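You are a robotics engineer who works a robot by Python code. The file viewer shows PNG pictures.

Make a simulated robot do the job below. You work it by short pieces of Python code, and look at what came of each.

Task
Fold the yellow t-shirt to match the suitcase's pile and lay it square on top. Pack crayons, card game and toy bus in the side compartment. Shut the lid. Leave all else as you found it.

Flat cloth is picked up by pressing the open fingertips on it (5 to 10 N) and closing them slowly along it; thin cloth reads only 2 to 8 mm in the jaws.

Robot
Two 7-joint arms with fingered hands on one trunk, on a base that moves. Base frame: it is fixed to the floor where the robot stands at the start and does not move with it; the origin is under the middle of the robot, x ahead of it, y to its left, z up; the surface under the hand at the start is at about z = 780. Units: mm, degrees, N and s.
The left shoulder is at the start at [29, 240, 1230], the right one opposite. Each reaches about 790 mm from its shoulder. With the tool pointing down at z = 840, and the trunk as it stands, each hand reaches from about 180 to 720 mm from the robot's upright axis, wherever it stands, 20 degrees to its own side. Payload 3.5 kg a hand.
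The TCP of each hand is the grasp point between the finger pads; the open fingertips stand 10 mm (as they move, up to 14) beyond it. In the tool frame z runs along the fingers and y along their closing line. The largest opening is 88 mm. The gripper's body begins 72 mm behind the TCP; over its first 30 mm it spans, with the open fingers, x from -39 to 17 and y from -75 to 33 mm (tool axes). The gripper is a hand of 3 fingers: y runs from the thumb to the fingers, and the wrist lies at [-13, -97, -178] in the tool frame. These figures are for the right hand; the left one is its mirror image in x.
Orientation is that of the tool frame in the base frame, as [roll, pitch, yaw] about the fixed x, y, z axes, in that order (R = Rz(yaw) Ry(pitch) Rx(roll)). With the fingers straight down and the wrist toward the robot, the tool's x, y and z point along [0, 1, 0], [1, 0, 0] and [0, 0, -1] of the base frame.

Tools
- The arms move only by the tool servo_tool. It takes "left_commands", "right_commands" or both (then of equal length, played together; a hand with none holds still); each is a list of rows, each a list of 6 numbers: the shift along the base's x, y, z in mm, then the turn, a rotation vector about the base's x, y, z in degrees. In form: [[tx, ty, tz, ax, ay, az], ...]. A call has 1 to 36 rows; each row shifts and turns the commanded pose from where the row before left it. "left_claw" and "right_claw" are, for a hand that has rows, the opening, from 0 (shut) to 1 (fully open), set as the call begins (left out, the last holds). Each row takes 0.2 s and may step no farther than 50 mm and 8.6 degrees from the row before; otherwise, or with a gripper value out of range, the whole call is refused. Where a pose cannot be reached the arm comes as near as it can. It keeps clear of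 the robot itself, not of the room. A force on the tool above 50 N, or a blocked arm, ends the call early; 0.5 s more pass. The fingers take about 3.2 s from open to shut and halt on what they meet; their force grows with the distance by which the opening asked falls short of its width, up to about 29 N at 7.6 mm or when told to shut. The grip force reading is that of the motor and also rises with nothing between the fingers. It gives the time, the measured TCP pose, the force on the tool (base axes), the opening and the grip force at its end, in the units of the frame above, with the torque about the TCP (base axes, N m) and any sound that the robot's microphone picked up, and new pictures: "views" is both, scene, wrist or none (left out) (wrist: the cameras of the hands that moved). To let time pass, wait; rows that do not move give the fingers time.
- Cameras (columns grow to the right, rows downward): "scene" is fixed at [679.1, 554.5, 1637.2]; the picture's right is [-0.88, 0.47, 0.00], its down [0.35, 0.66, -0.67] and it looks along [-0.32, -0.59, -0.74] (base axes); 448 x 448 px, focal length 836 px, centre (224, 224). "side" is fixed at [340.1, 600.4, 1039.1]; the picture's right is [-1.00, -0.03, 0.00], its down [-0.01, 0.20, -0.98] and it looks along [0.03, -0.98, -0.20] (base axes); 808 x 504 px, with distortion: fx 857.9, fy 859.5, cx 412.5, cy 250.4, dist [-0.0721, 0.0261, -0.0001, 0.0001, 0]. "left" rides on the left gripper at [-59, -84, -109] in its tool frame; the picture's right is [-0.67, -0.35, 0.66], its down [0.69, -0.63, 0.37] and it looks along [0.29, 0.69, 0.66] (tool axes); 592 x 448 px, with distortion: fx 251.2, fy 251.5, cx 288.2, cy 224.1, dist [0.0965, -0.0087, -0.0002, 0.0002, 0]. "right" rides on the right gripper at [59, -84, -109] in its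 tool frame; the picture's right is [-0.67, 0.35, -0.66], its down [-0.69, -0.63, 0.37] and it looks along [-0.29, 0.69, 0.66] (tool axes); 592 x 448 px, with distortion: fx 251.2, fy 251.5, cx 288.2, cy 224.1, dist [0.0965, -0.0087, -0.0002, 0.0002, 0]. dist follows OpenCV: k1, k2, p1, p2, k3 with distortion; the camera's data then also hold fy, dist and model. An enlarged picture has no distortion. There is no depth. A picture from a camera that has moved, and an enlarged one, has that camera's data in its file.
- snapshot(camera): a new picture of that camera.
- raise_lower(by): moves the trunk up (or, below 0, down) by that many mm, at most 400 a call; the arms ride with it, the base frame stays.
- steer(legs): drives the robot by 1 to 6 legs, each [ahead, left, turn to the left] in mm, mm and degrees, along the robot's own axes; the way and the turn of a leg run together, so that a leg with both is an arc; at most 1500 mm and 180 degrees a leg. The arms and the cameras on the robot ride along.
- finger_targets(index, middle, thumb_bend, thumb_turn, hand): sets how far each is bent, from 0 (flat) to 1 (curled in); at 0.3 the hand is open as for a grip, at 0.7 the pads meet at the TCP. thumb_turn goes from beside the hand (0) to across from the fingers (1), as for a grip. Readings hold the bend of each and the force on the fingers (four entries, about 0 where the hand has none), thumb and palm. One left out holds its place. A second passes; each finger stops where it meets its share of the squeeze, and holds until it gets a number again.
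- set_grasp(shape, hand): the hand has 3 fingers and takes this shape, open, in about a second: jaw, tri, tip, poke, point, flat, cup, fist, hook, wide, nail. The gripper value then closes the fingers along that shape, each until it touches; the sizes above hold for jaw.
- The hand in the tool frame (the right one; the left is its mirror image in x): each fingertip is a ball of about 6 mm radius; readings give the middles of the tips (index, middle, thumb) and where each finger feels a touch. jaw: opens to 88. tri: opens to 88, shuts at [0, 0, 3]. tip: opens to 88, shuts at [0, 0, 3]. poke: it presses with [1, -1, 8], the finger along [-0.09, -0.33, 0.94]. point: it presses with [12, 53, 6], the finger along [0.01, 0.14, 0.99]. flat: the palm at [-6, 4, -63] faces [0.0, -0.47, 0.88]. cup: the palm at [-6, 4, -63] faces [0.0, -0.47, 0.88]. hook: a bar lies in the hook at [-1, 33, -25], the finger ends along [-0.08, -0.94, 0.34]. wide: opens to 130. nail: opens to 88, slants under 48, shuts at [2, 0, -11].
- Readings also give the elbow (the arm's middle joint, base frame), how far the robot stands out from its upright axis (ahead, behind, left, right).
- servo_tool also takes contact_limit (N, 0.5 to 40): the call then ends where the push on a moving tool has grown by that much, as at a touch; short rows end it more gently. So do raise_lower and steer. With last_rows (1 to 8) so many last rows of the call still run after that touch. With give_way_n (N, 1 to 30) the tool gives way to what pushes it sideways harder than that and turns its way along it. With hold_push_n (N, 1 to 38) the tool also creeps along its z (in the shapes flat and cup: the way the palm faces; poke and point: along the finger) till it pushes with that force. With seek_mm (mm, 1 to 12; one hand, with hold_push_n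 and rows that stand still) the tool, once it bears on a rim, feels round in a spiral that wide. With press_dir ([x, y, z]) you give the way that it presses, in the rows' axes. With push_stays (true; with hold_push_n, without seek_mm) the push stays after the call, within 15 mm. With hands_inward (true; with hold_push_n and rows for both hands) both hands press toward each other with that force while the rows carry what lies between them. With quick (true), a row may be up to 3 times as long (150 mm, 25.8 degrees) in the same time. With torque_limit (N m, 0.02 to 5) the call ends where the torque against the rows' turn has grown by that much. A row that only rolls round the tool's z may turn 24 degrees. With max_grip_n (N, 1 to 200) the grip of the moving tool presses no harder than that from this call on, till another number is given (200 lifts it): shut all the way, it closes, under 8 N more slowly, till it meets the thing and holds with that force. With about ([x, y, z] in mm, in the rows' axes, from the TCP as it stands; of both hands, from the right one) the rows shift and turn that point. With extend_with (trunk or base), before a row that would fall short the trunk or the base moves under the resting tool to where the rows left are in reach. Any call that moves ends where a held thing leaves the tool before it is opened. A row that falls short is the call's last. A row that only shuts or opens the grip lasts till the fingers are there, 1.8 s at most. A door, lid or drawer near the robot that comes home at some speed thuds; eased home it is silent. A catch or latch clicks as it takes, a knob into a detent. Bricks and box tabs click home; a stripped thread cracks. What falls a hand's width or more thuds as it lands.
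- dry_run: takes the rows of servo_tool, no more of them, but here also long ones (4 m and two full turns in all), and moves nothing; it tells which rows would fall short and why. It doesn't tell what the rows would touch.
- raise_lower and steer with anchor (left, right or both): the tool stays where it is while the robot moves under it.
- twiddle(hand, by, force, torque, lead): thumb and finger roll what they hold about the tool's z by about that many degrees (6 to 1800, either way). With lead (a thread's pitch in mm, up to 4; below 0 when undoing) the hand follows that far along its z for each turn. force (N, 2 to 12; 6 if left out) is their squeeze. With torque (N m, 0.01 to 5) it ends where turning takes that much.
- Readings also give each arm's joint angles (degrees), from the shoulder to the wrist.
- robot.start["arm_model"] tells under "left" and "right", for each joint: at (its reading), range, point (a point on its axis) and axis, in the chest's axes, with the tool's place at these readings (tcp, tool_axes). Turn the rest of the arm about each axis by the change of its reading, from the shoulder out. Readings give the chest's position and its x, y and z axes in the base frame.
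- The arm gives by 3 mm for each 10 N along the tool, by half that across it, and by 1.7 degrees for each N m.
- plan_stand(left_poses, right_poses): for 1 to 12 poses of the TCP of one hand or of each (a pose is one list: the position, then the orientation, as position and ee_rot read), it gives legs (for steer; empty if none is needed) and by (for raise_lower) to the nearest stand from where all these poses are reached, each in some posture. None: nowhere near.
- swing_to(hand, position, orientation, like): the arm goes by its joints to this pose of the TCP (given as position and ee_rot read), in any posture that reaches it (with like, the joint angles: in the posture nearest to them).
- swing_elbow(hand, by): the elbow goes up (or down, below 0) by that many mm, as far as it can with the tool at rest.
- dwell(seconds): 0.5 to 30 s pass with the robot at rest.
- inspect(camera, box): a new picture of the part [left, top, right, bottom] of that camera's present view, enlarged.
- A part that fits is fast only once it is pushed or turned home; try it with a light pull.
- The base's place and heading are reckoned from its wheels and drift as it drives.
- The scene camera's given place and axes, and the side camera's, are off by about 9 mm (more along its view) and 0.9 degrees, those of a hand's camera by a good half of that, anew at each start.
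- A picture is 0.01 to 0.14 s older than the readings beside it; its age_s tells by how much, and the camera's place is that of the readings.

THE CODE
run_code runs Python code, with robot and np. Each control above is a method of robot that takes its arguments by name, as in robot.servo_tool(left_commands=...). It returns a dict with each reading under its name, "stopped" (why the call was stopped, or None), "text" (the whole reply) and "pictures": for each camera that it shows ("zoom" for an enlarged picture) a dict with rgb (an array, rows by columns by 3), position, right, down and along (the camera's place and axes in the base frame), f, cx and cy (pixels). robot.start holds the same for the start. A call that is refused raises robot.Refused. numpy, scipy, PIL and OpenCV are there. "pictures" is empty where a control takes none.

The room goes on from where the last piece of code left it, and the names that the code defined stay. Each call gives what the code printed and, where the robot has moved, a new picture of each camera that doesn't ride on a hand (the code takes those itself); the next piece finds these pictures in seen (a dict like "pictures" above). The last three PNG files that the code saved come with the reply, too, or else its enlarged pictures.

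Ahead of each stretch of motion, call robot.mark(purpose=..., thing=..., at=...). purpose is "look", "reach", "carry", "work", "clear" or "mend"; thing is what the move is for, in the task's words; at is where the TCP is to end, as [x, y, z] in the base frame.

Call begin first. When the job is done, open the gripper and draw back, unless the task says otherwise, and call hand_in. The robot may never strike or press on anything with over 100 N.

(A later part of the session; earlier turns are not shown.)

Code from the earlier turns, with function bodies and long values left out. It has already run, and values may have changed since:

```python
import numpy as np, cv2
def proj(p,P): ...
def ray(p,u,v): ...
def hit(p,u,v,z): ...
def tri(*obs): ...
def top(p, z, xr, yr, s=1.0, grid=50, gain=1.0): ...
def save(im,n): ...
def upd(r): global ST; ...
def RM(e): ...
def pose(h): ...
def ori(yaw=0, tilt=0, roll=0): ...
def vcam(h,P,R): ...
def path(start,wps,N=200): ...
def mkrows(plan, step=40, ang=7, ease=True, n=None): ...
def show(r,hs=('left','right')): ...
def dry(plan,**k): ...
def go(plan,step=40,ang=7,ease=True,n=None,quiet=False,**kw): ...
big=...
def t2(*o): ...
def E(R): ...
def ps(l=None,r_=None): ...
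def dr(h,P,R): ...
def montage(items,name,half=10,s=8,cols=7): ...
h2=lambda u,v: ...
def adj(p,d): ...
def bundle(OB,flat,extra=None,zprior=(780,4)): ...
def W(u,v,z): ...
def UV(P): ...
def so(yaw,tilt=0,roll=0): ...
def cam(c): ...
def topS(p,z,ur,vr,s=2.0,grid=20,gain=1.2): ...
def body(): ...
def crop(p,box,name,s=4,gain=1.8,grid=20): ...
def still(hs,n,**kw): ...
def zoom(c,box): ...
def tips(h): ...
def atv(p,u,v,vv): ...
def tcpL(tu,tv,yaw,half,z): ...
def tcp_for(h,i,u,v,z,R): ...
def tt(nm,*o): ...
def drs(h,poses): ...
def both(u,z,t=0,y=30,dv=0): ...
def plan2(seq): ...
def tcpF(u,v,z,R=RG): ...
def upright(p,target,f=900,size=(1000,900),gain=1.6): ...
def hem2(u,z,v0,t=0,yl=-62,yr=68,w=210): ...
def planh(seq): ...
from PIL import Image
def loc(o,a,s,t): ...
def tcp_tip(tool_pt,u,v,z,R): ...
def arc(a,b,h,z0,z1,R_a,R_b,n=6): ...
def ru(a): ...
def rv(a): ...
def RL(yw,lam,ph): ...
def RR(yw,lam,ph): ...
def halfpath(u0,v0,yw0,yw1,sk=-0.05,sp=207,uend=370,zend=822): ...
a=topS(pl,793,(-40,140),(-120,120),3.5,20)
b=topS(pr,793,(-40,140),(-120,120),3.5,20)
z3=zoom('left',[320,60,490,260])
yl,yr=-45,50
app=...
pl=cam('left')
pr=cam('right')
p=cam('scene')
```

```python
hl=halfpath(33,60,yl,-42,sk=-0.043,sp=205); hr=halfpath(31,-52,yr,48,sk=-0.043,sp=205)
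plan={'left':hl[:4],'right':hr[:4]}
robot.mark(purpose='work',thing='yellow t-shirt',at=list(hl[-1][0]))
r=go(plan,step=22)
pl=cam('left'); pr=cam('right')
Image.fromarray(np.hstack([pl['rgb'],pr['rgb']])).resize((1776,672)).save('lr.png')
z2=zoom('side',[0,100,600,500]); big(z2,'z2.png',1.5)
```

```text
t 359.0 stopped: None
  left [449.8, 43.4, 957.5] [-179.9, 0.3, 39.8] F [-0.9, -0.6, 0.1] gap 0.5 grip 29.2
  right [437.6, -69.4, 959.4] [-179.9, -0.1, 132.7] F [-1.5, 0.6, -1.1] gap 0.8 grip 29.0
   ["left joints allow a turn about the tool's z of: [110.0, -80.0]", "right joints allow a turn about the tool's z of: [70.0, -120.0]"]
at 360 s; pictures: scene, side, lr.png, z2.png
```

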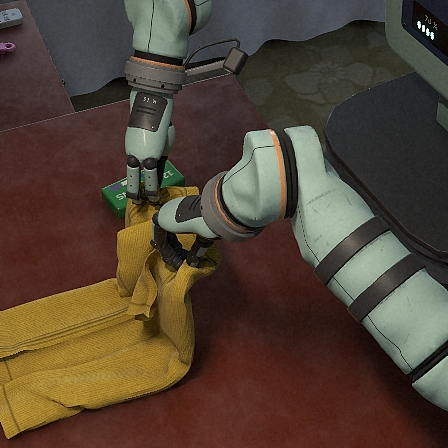

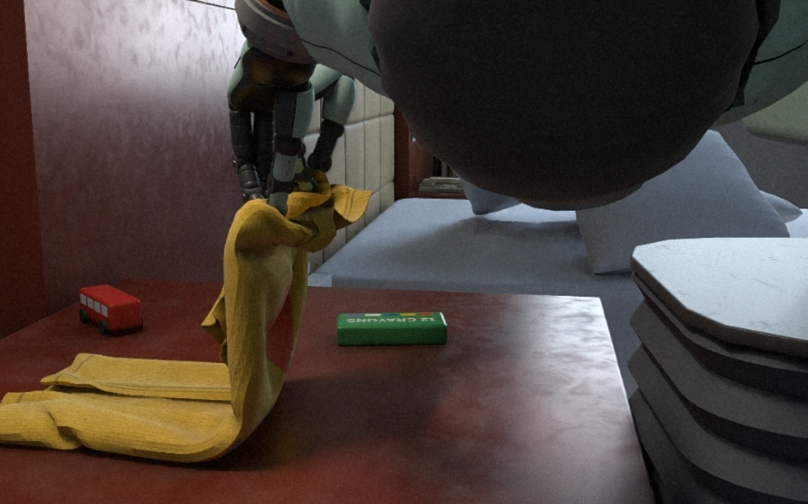

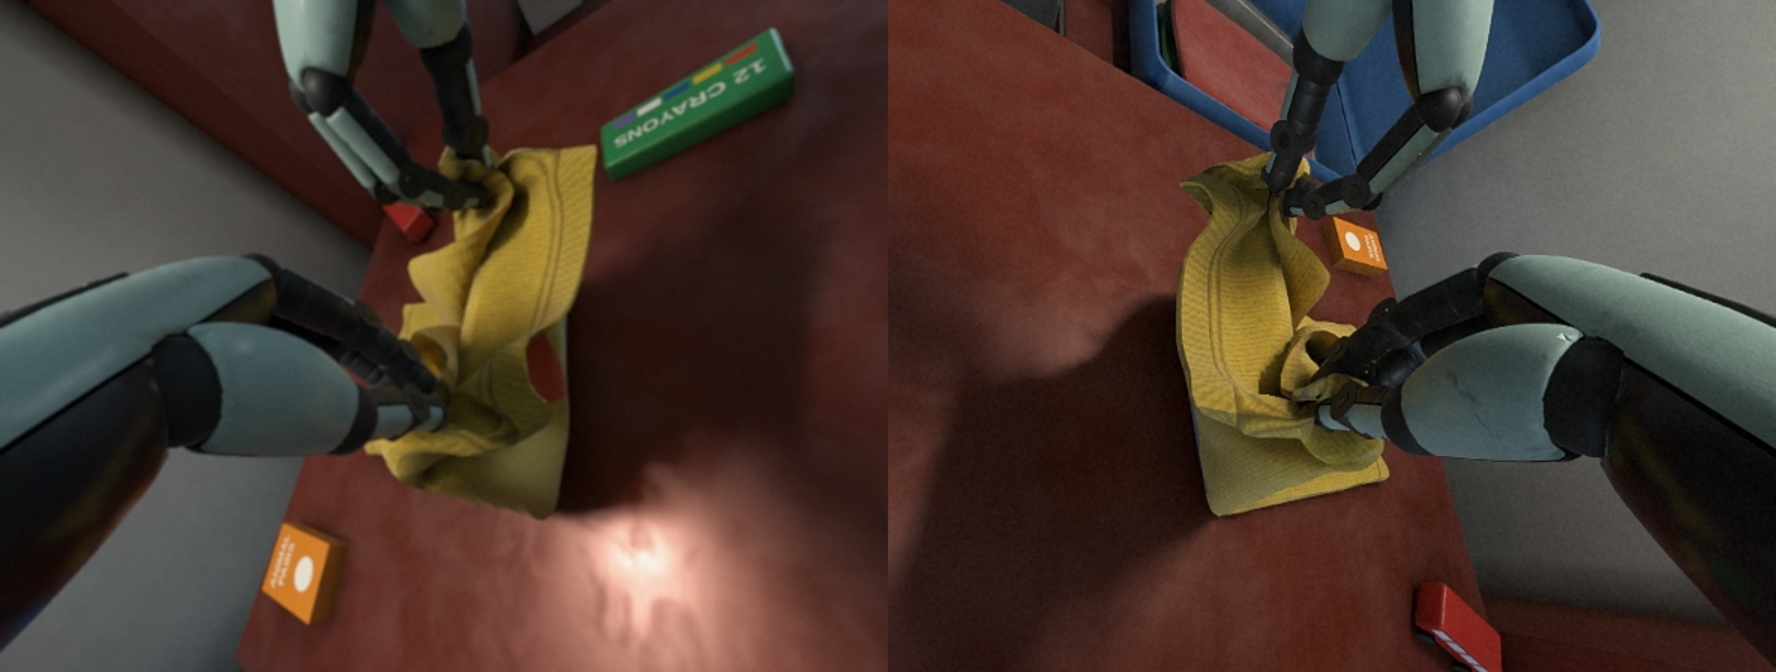

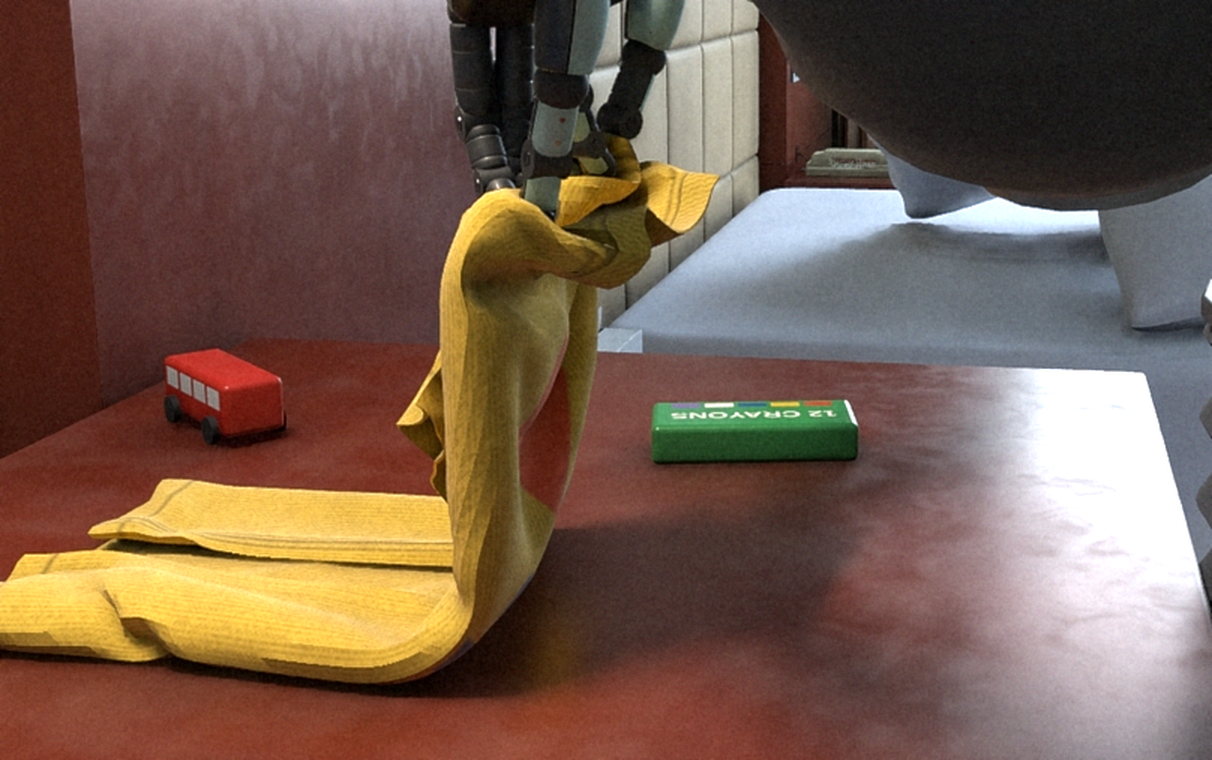

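```python
def hp(u,z,h):
    v=(60 if h=='left' else -52)-0.043*(u-32)
    return (W(u+(1 if h=='left' else -3),v,z),so(-43 if h=='left' else 49,0))
pts=[(235,957),(290,936),(335,897),(358,860),(366,838)]
plan={h:[hp(u,z,h) for u,z in pts] for h in ('left','right')}
d=dry(plan)
r=go(plan,step=20)
pl=cam('left'); pr=cam('right')
Image.fromarray(np.hstack([pl['rgb'],pr['rgb']])).resize((1776,672)).save('lr.png')
z2=zoom('side',[0,280,400,500]); big(z2,'z2.png',1.5)
p=cam('scene')
Image.fromarray(topS(p,795,(140,460),(-160,140),3,20)).save('top.png')
```

```text
every row is in reach
left fingertips at the last pose, as now bent (base frame): [[636.0, 2.0, 835.0], [642.0, 11.0, 834.0], [630.0, 13.0, 835.0]]
right fingertips at the last pose, as now bent (base frame): [[619.0, -84.0, 836.0], [630.0, -96.0, 834.0], [618.0, -94.0, 837.0]]
t 365.9 stopped: None
  left [632.7, 15.0, 838.4] [-179.9, -0.1, 40.6] F [1.6, -0.2, 0.6] gap 0.5 grip 29.2
  right [615.7, -96.4, 838.6] [-179.9, 0.2, 132.2] F [-0.6, 0.8, -0.8] gap 1.1 grip 28.6
   ["left joints allow a turn about the tool's z of: [30.0, -100.0]", "right joints allow a turn about the tool's z of: [120.0, -50.0]"]
at 366 s; pictures: scene, side, lr.png, z2.png, top.png
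```

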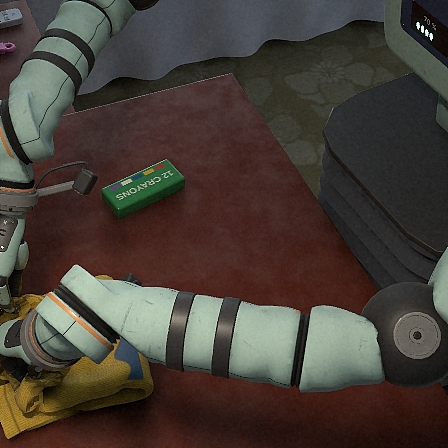

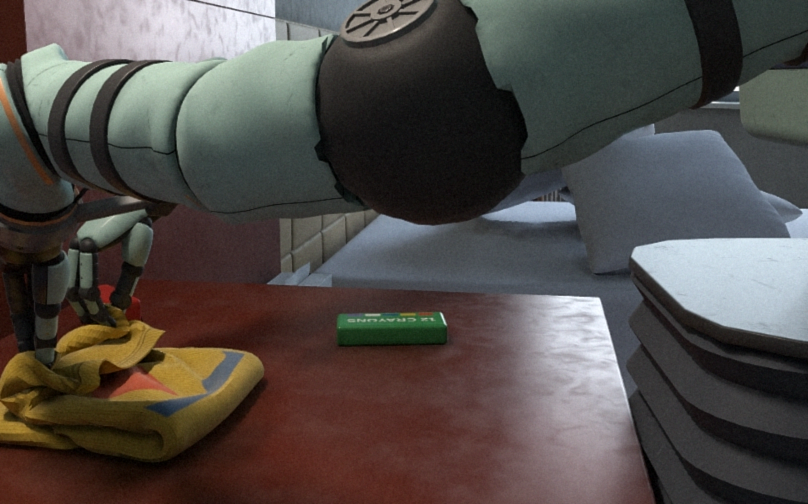

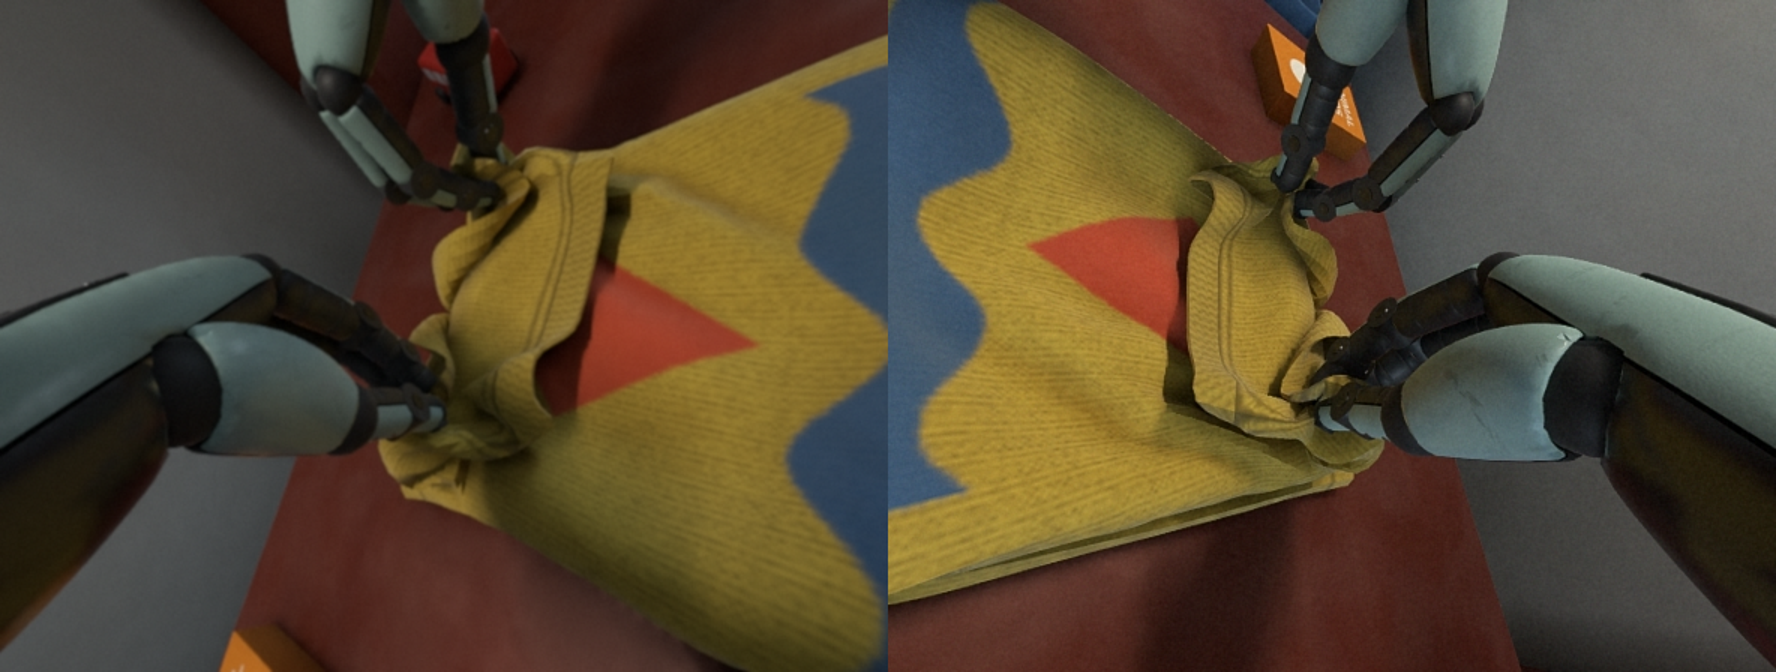

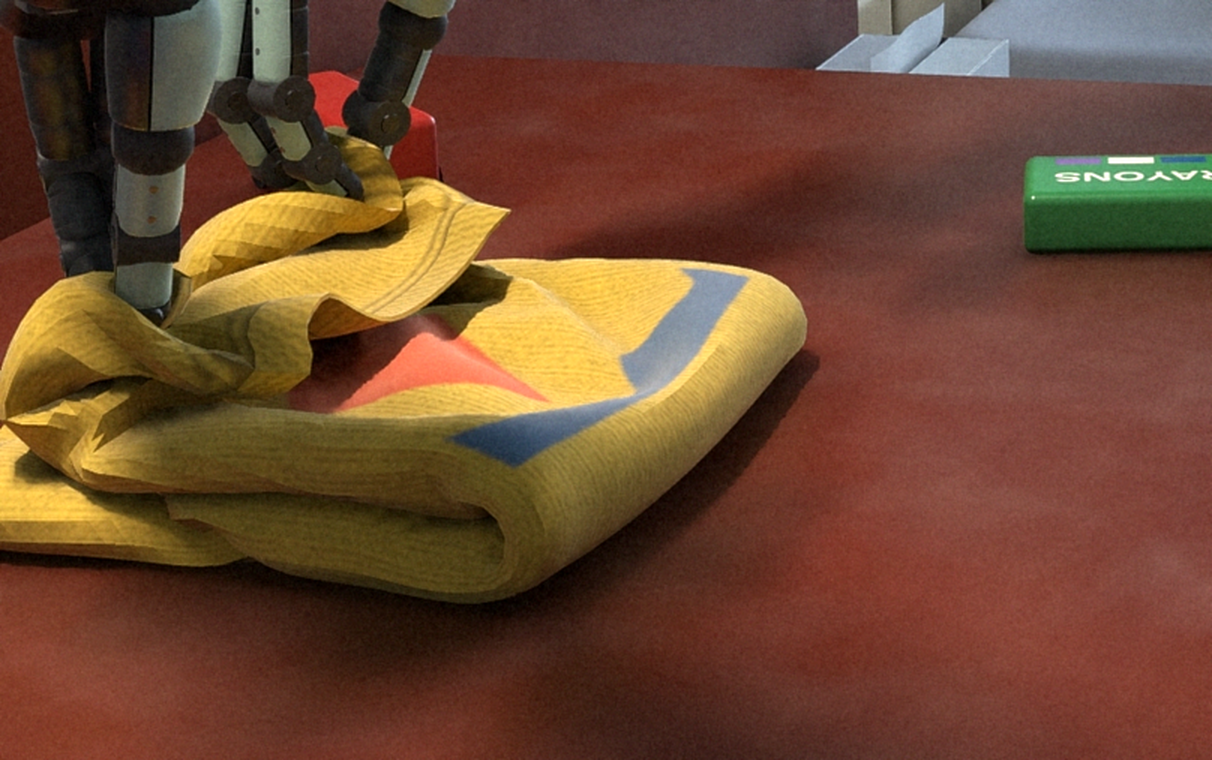

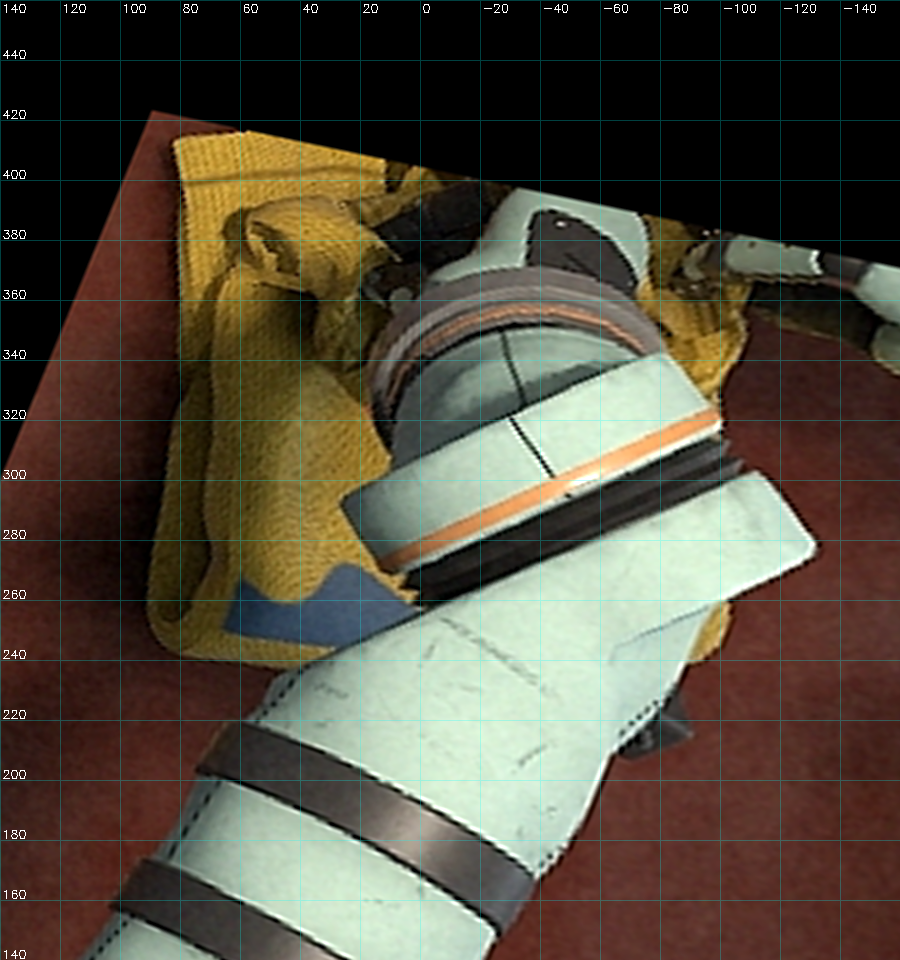

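```python
def hp(u,z,h,lean=0):
    v=(60 if h=='left' else -52)-0.043*(u-32)
    return (W(u+(1 if h=='left' else -3),v,z),rv(lean)*so(-43 if h=='left' else 49,0))
for L in (30,25,20,15):
    pts=[(340,888,0),(290,932,L*.4),(230,952,L*.8),(205,945,L),(243,927,L),(282,900,L),(310,868,L)]
    plan={h:[hp(u,z,h,l) for u,z,l in pts] for h in ('left','right')}
    print(L); d=dry(plan)
```

```text
30
every row is in reach
left fingertips at the last pose, as now bent (base frame): [[579.0, 10.0, 863.0], [584.0, 20.0, 859.0], [574.0, 21.0, 866.0]]
right fingertips at the last pose, as now bent (base frame): [[563.0, -76.0, 865.0], [571.0, -86.0, 857.0], [563.0, -86.0, 865.0]]
25
every row is in reach
left fingertips at the last pose, as now bent (base frame): [[579.0, 10.0, 863.0], [585.0, 19.0, 860.0], [574.0, 21.0, 866.0]]
right fingertips at the last pose, as now bent (base frame): [[563.0, -76.0, 865.0], [572.0, -86.0, 858.0], [563.0, -86.0, 866.0]]
20
every row is in reach
left fingertips at the last pose, as now bent (base frame): [[580.0, 10.0, 863.0], [585.0, 20.0, 861.0], [574.0, 21.0, 866.0]]
right fingertips at the last pose, as now bent (base frame): [[563.0, -76.0, 865.0], [573.0, -86.0, 859.0], [563.0, -86.0, 866.0]]
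15
every row is in reach
left fingertips at the last pose, as now bent (base frame): [[580.0, 10.0, 864.0], [586.0, 19.0, 861.0], [575.0, 21.0, 866.0]]
right fingertips at the last pose, as now bent (base frame): [[563.0, -76.0, 865.0], [573.0, -86.0, 860.0], [563.0, -86.0, 866.0]]
at 366 s; pictures: scene, side
```

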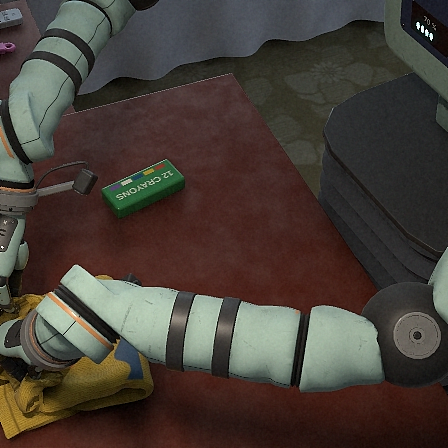

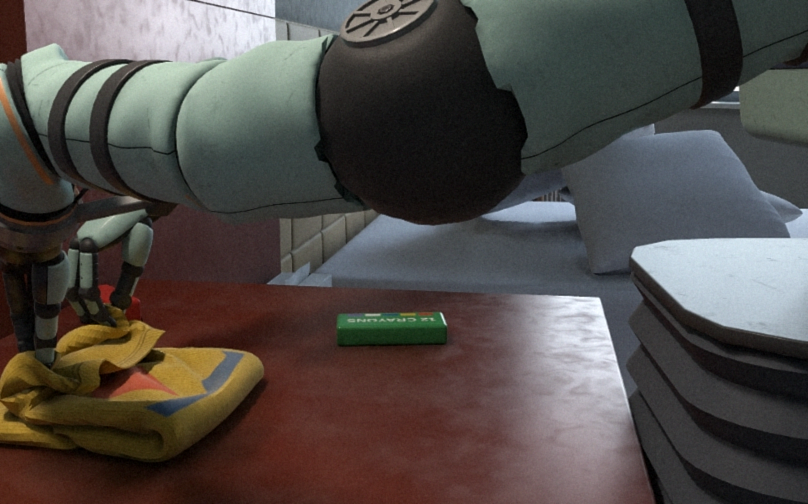

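```python
L=30
pts=[(340,888,0),(290,932,L*.4),(230,952,L*.8),(203,945,L)]
plan={h:[hp(u,z,h,l) for u,z,l in pts] for h in ('left','right')}
robot.mark(purpose='mend',thing='yellow t-shirt',at=list(hp(310,868,'left')[0]))
r=go(plan,step=24)
z2=zoom('side',[0,140,500,500]); big(z2,'z1.png',1.2)
pts=[(240,926,L),(276,900,L)]
plan={h:[hp(u,z,h,l) for u,z,l in pts] for h in ('left','right')}
r=go(plan,step=18)
z2=zoom('side',[0,200,480,500]); big(z2,'z2.png',1.5)
p=cam('scene')
Image.fromarray(topS(p,795,(140,460),(-160,140),3,20)).save('top.png')
```

```text
t 368.6 stopped: None
  left [471.4, 39.6, 945.4] [-157.3, 20.1, 44.8] F [0.7, -0.3, 1.6] gap 0.3 grip 28.8
  right [455.6, -70.9, 944.9] [-159.2, -22.1, 128.4] F [-1.3, -0.4, 0.1] gap 0.8 grip 28.7
   ["left joints allow a turn about the tool's z of: [70.0, -120.0]", "right joints allow a turn about the tool's z of: [120.0, -70.0]"]
t 370.3 stopped: None
  left [544.6, 28.1, 899.6] [-156.9, 19.8, 44.8] F [-1.5, 1.3, 1.7] gap 0.3 grip 29.3
  right [527.0, -83.5, 899.9] [-159.3, -22.6, 128.6] F [-1.1, 0.2, 0.4] gap 0.8 grip 29.1
   ["left joints allow a turn about the tool's z of: [30.0, -100.0]", "right joints allow a turn about the tool's z of: [130.0, -50.0]"]
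at 370 s; pictures: scene, side, z1.png, z2.png, top.png
```

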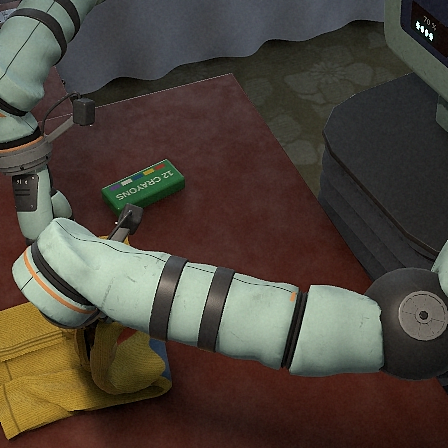

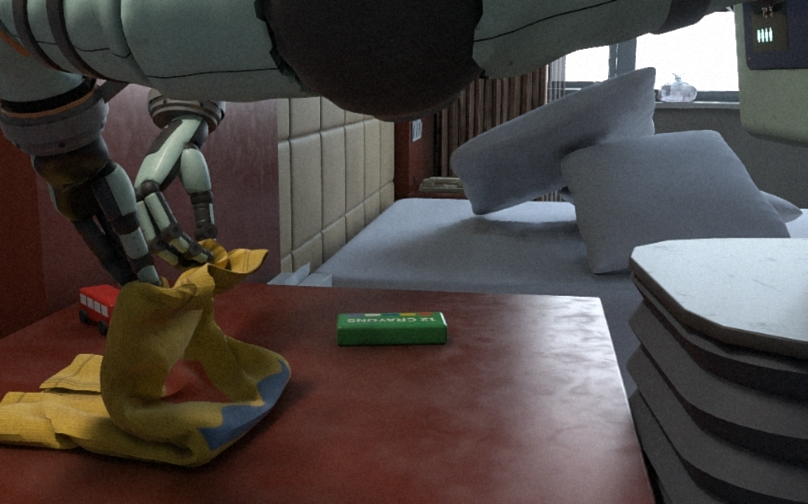

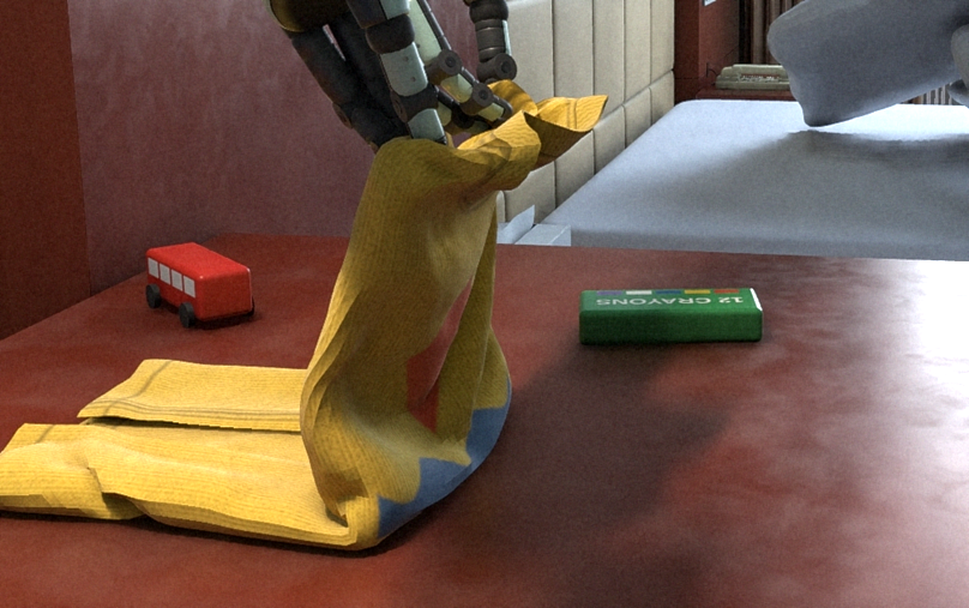

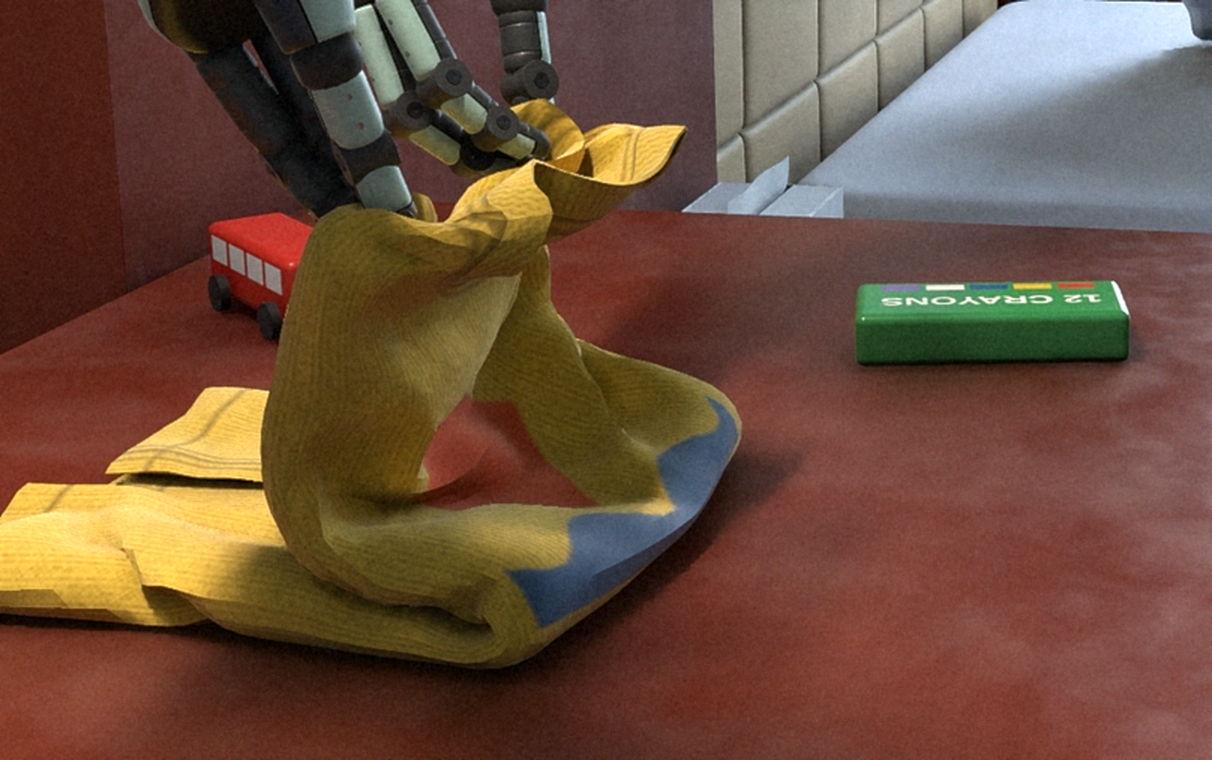

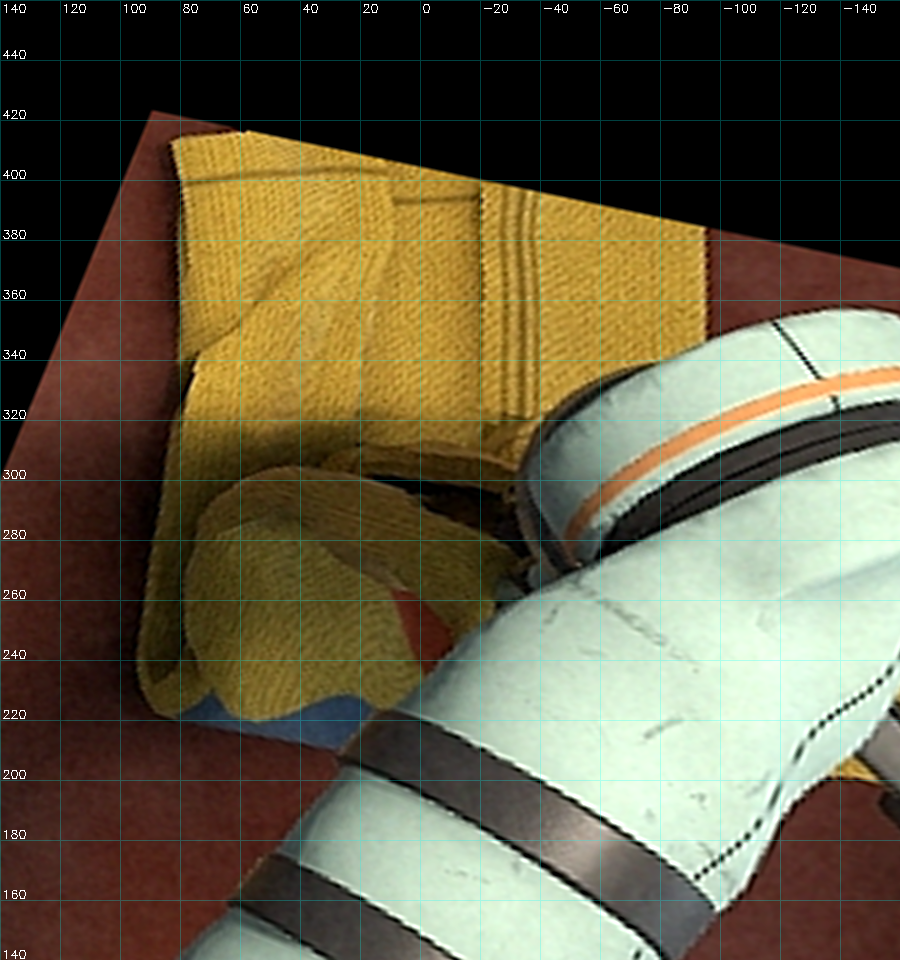

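```python
pts=[(312,884,27),(343,862,15)]
plan={h:[hp(u,z,h,l) for u,z,l in pts] for h in ('left','right')}
out={'left':[(W(345,85,900),rv(5)*so(-45,0)),(W(330,130,905),so(-50,0))],'right':[(W(340,-105,900),rv(5)*so(50,0)),(W(320,-150,905),so(55,0))]}
d=dry({h:plan[h]+out[h] for h in plan})
robot.mark(purpose='work',thing='yellow t-shirt',at=list(plan['left'][-1][0]))
r=go(plan,step=16)
z2=zoom('side',[0,240,400,500]); big(z2,'z1.png',1.2)
robot.mark(purpose='clear',thing='yellow t-shirt',at=list(out['left'][-1][0]))
r=still(['left','right'],4,left_claw=0.5,right_claw=0.5)
r=go(out,step=30)
z2=zoom('side',[0,280,400,500]); big(z2,'z2.png',1.5)
pl=cam('left'); pr=cam('right')
Image.fromarray(np.hstack([pl['rgb'],pr['rgb']])).resize((1776,672)).save('lr.png')
```

```text
every row is in reach
left fingertips at the last pose, as now bent (base frame): [[607.0, 89.0, 902.0], [614.0, 98.0, 901.0], [603.0, 101.0, 903.0]]
right fingertips at the last pose, as now bent (base frame): [[566.0, -162.0, 903.0], [578.0, -172.0, 901.0], [567.0, -172.0, 904.0]]
t 372.2 stopped: None
  left [609.8, 17.8, 862.2] [-168.7, 10.1, 41.2] F [-0.2, -0.8, 1.3] gap 0.3 grip 28.8
  right [594.1, -92.2, 862.1] [-170.2, -11.2, 131.6] F [-0.6, -0.1, -0.2] gap 0.8 grip 28.9
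   ["left joints allow a turn about the tool's z of: [10.0, -90.0]", "right joints allow a turn about the tool's z of: [110.0, -40.0]"]
t 373.8 stopped: None
  left [609.8, 17.8, 862.2] [-168.7, 10.2, 41.2] F [-0.2, -0.7, 1.5] gap 44.3 grip 0.0
  right [594.1, -92.2, 862.1] [-170.2, -11.3, 131.6] F [-0.5, -0.3, 0.0] gap 44.0 grip 0.0
   ["left joints allow a turn about the tool's z of: [10.0, -90.0]", "right joints allow a turn about the tool's z of: [110.0, -40.0]"]
t 375.5 stopped: None
  left [605.9, 102.3, 904.6] [179.9, -0.1, 33.7] F [1.4, -1.4, 2.1] gap 44.3 grip 0.2
  right [564.3, -175.0, 904.5] [-179.8, 0.2, 138.5] F [1.2, 1.4, 0.0] gap 43.7 grip 0.1
   ["left joints allow a turn about the tool's z of: [50.0, -130.0]", "right joints allow a turn about the tool's z of: [110.0, -100.0]"]
at 375 s; pictures: scene, side, z1.png, z2.png, lr.png
```

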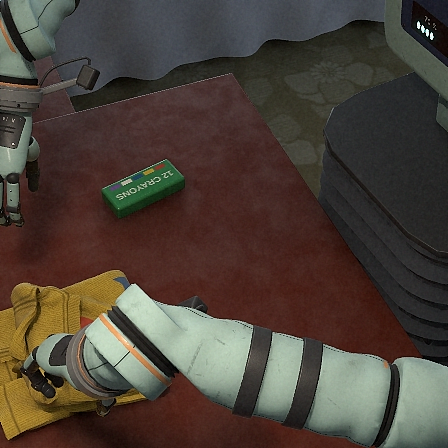

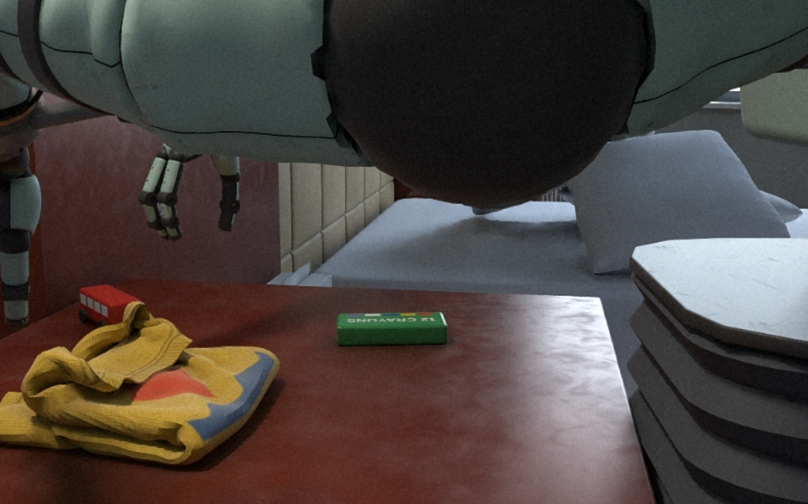

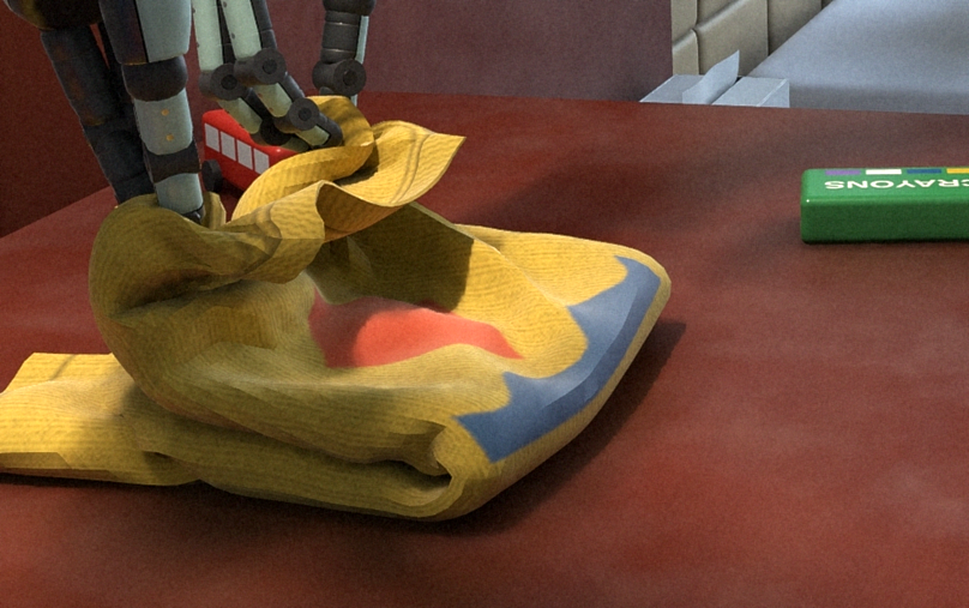

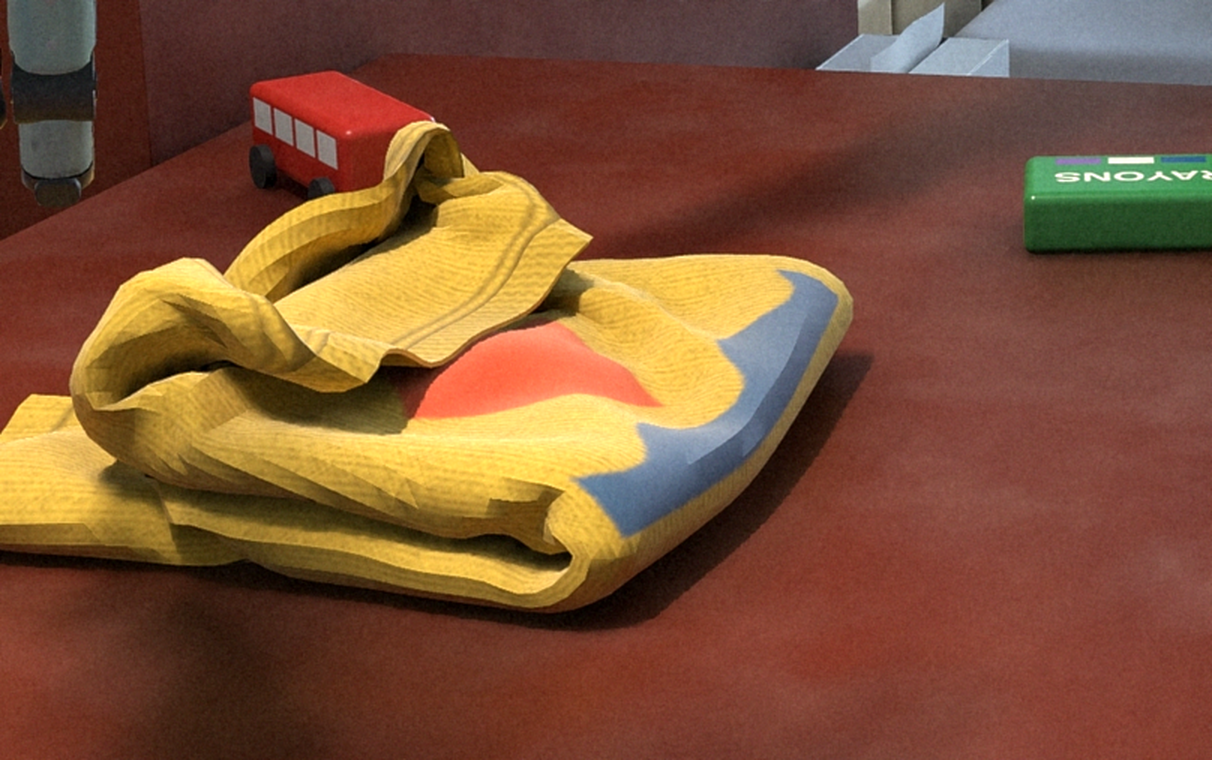

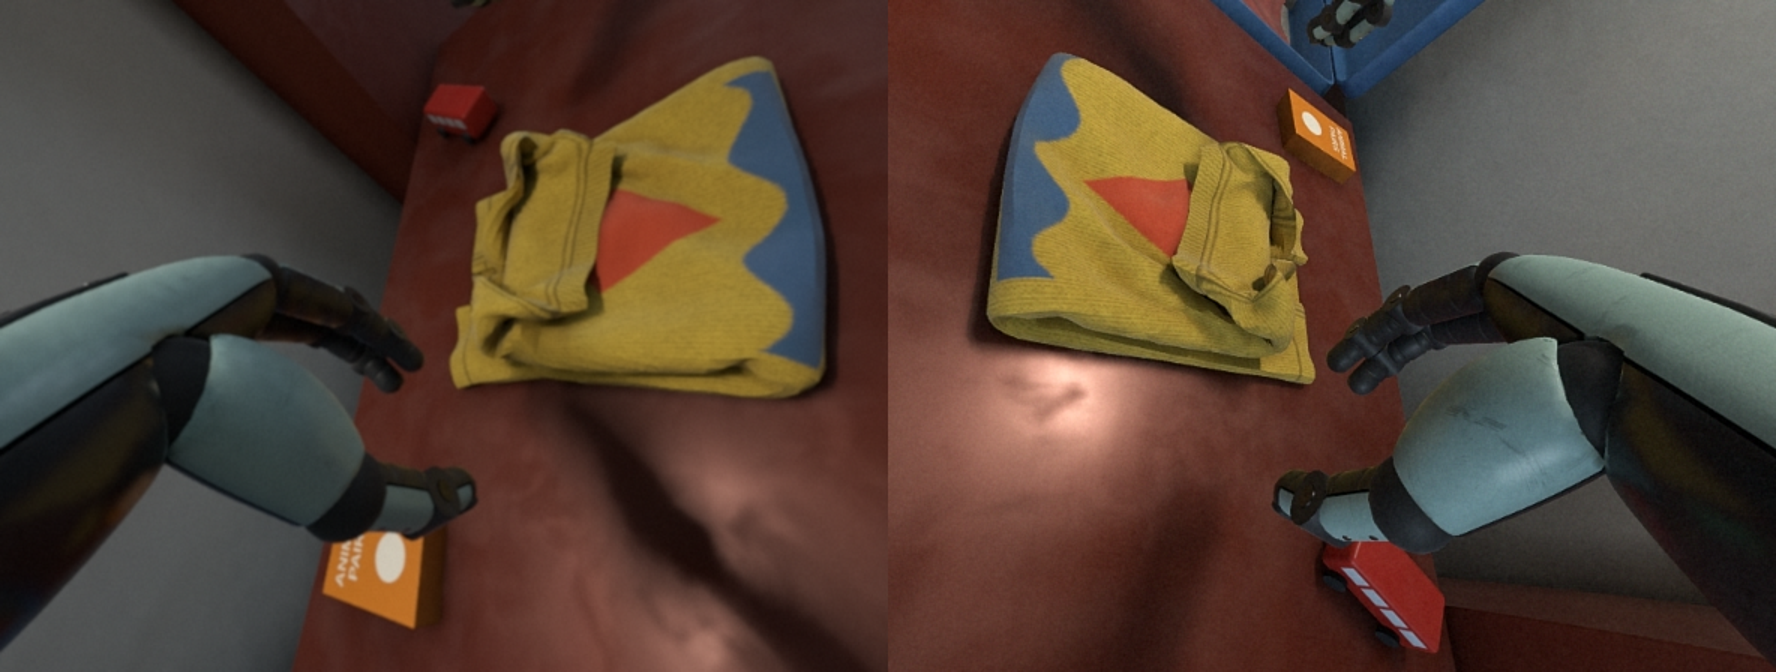

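```python
zl=zoom('left',[290,20,570,280]); big(zl,'zl.png',2)
zr=zoom('right',[50,20,300,270]); big(zr,'zr.png',2)
a=topS(pl,812,(180,460),(-140,130),3,20)
b=topS(pr,812,(180,460),(-140,130),3,20)
Image.fromarray(np.hstack([a,b])).save('t2.png')
```

```text
at 375 s; pictures: zl.png, zr.png, t2.png
```

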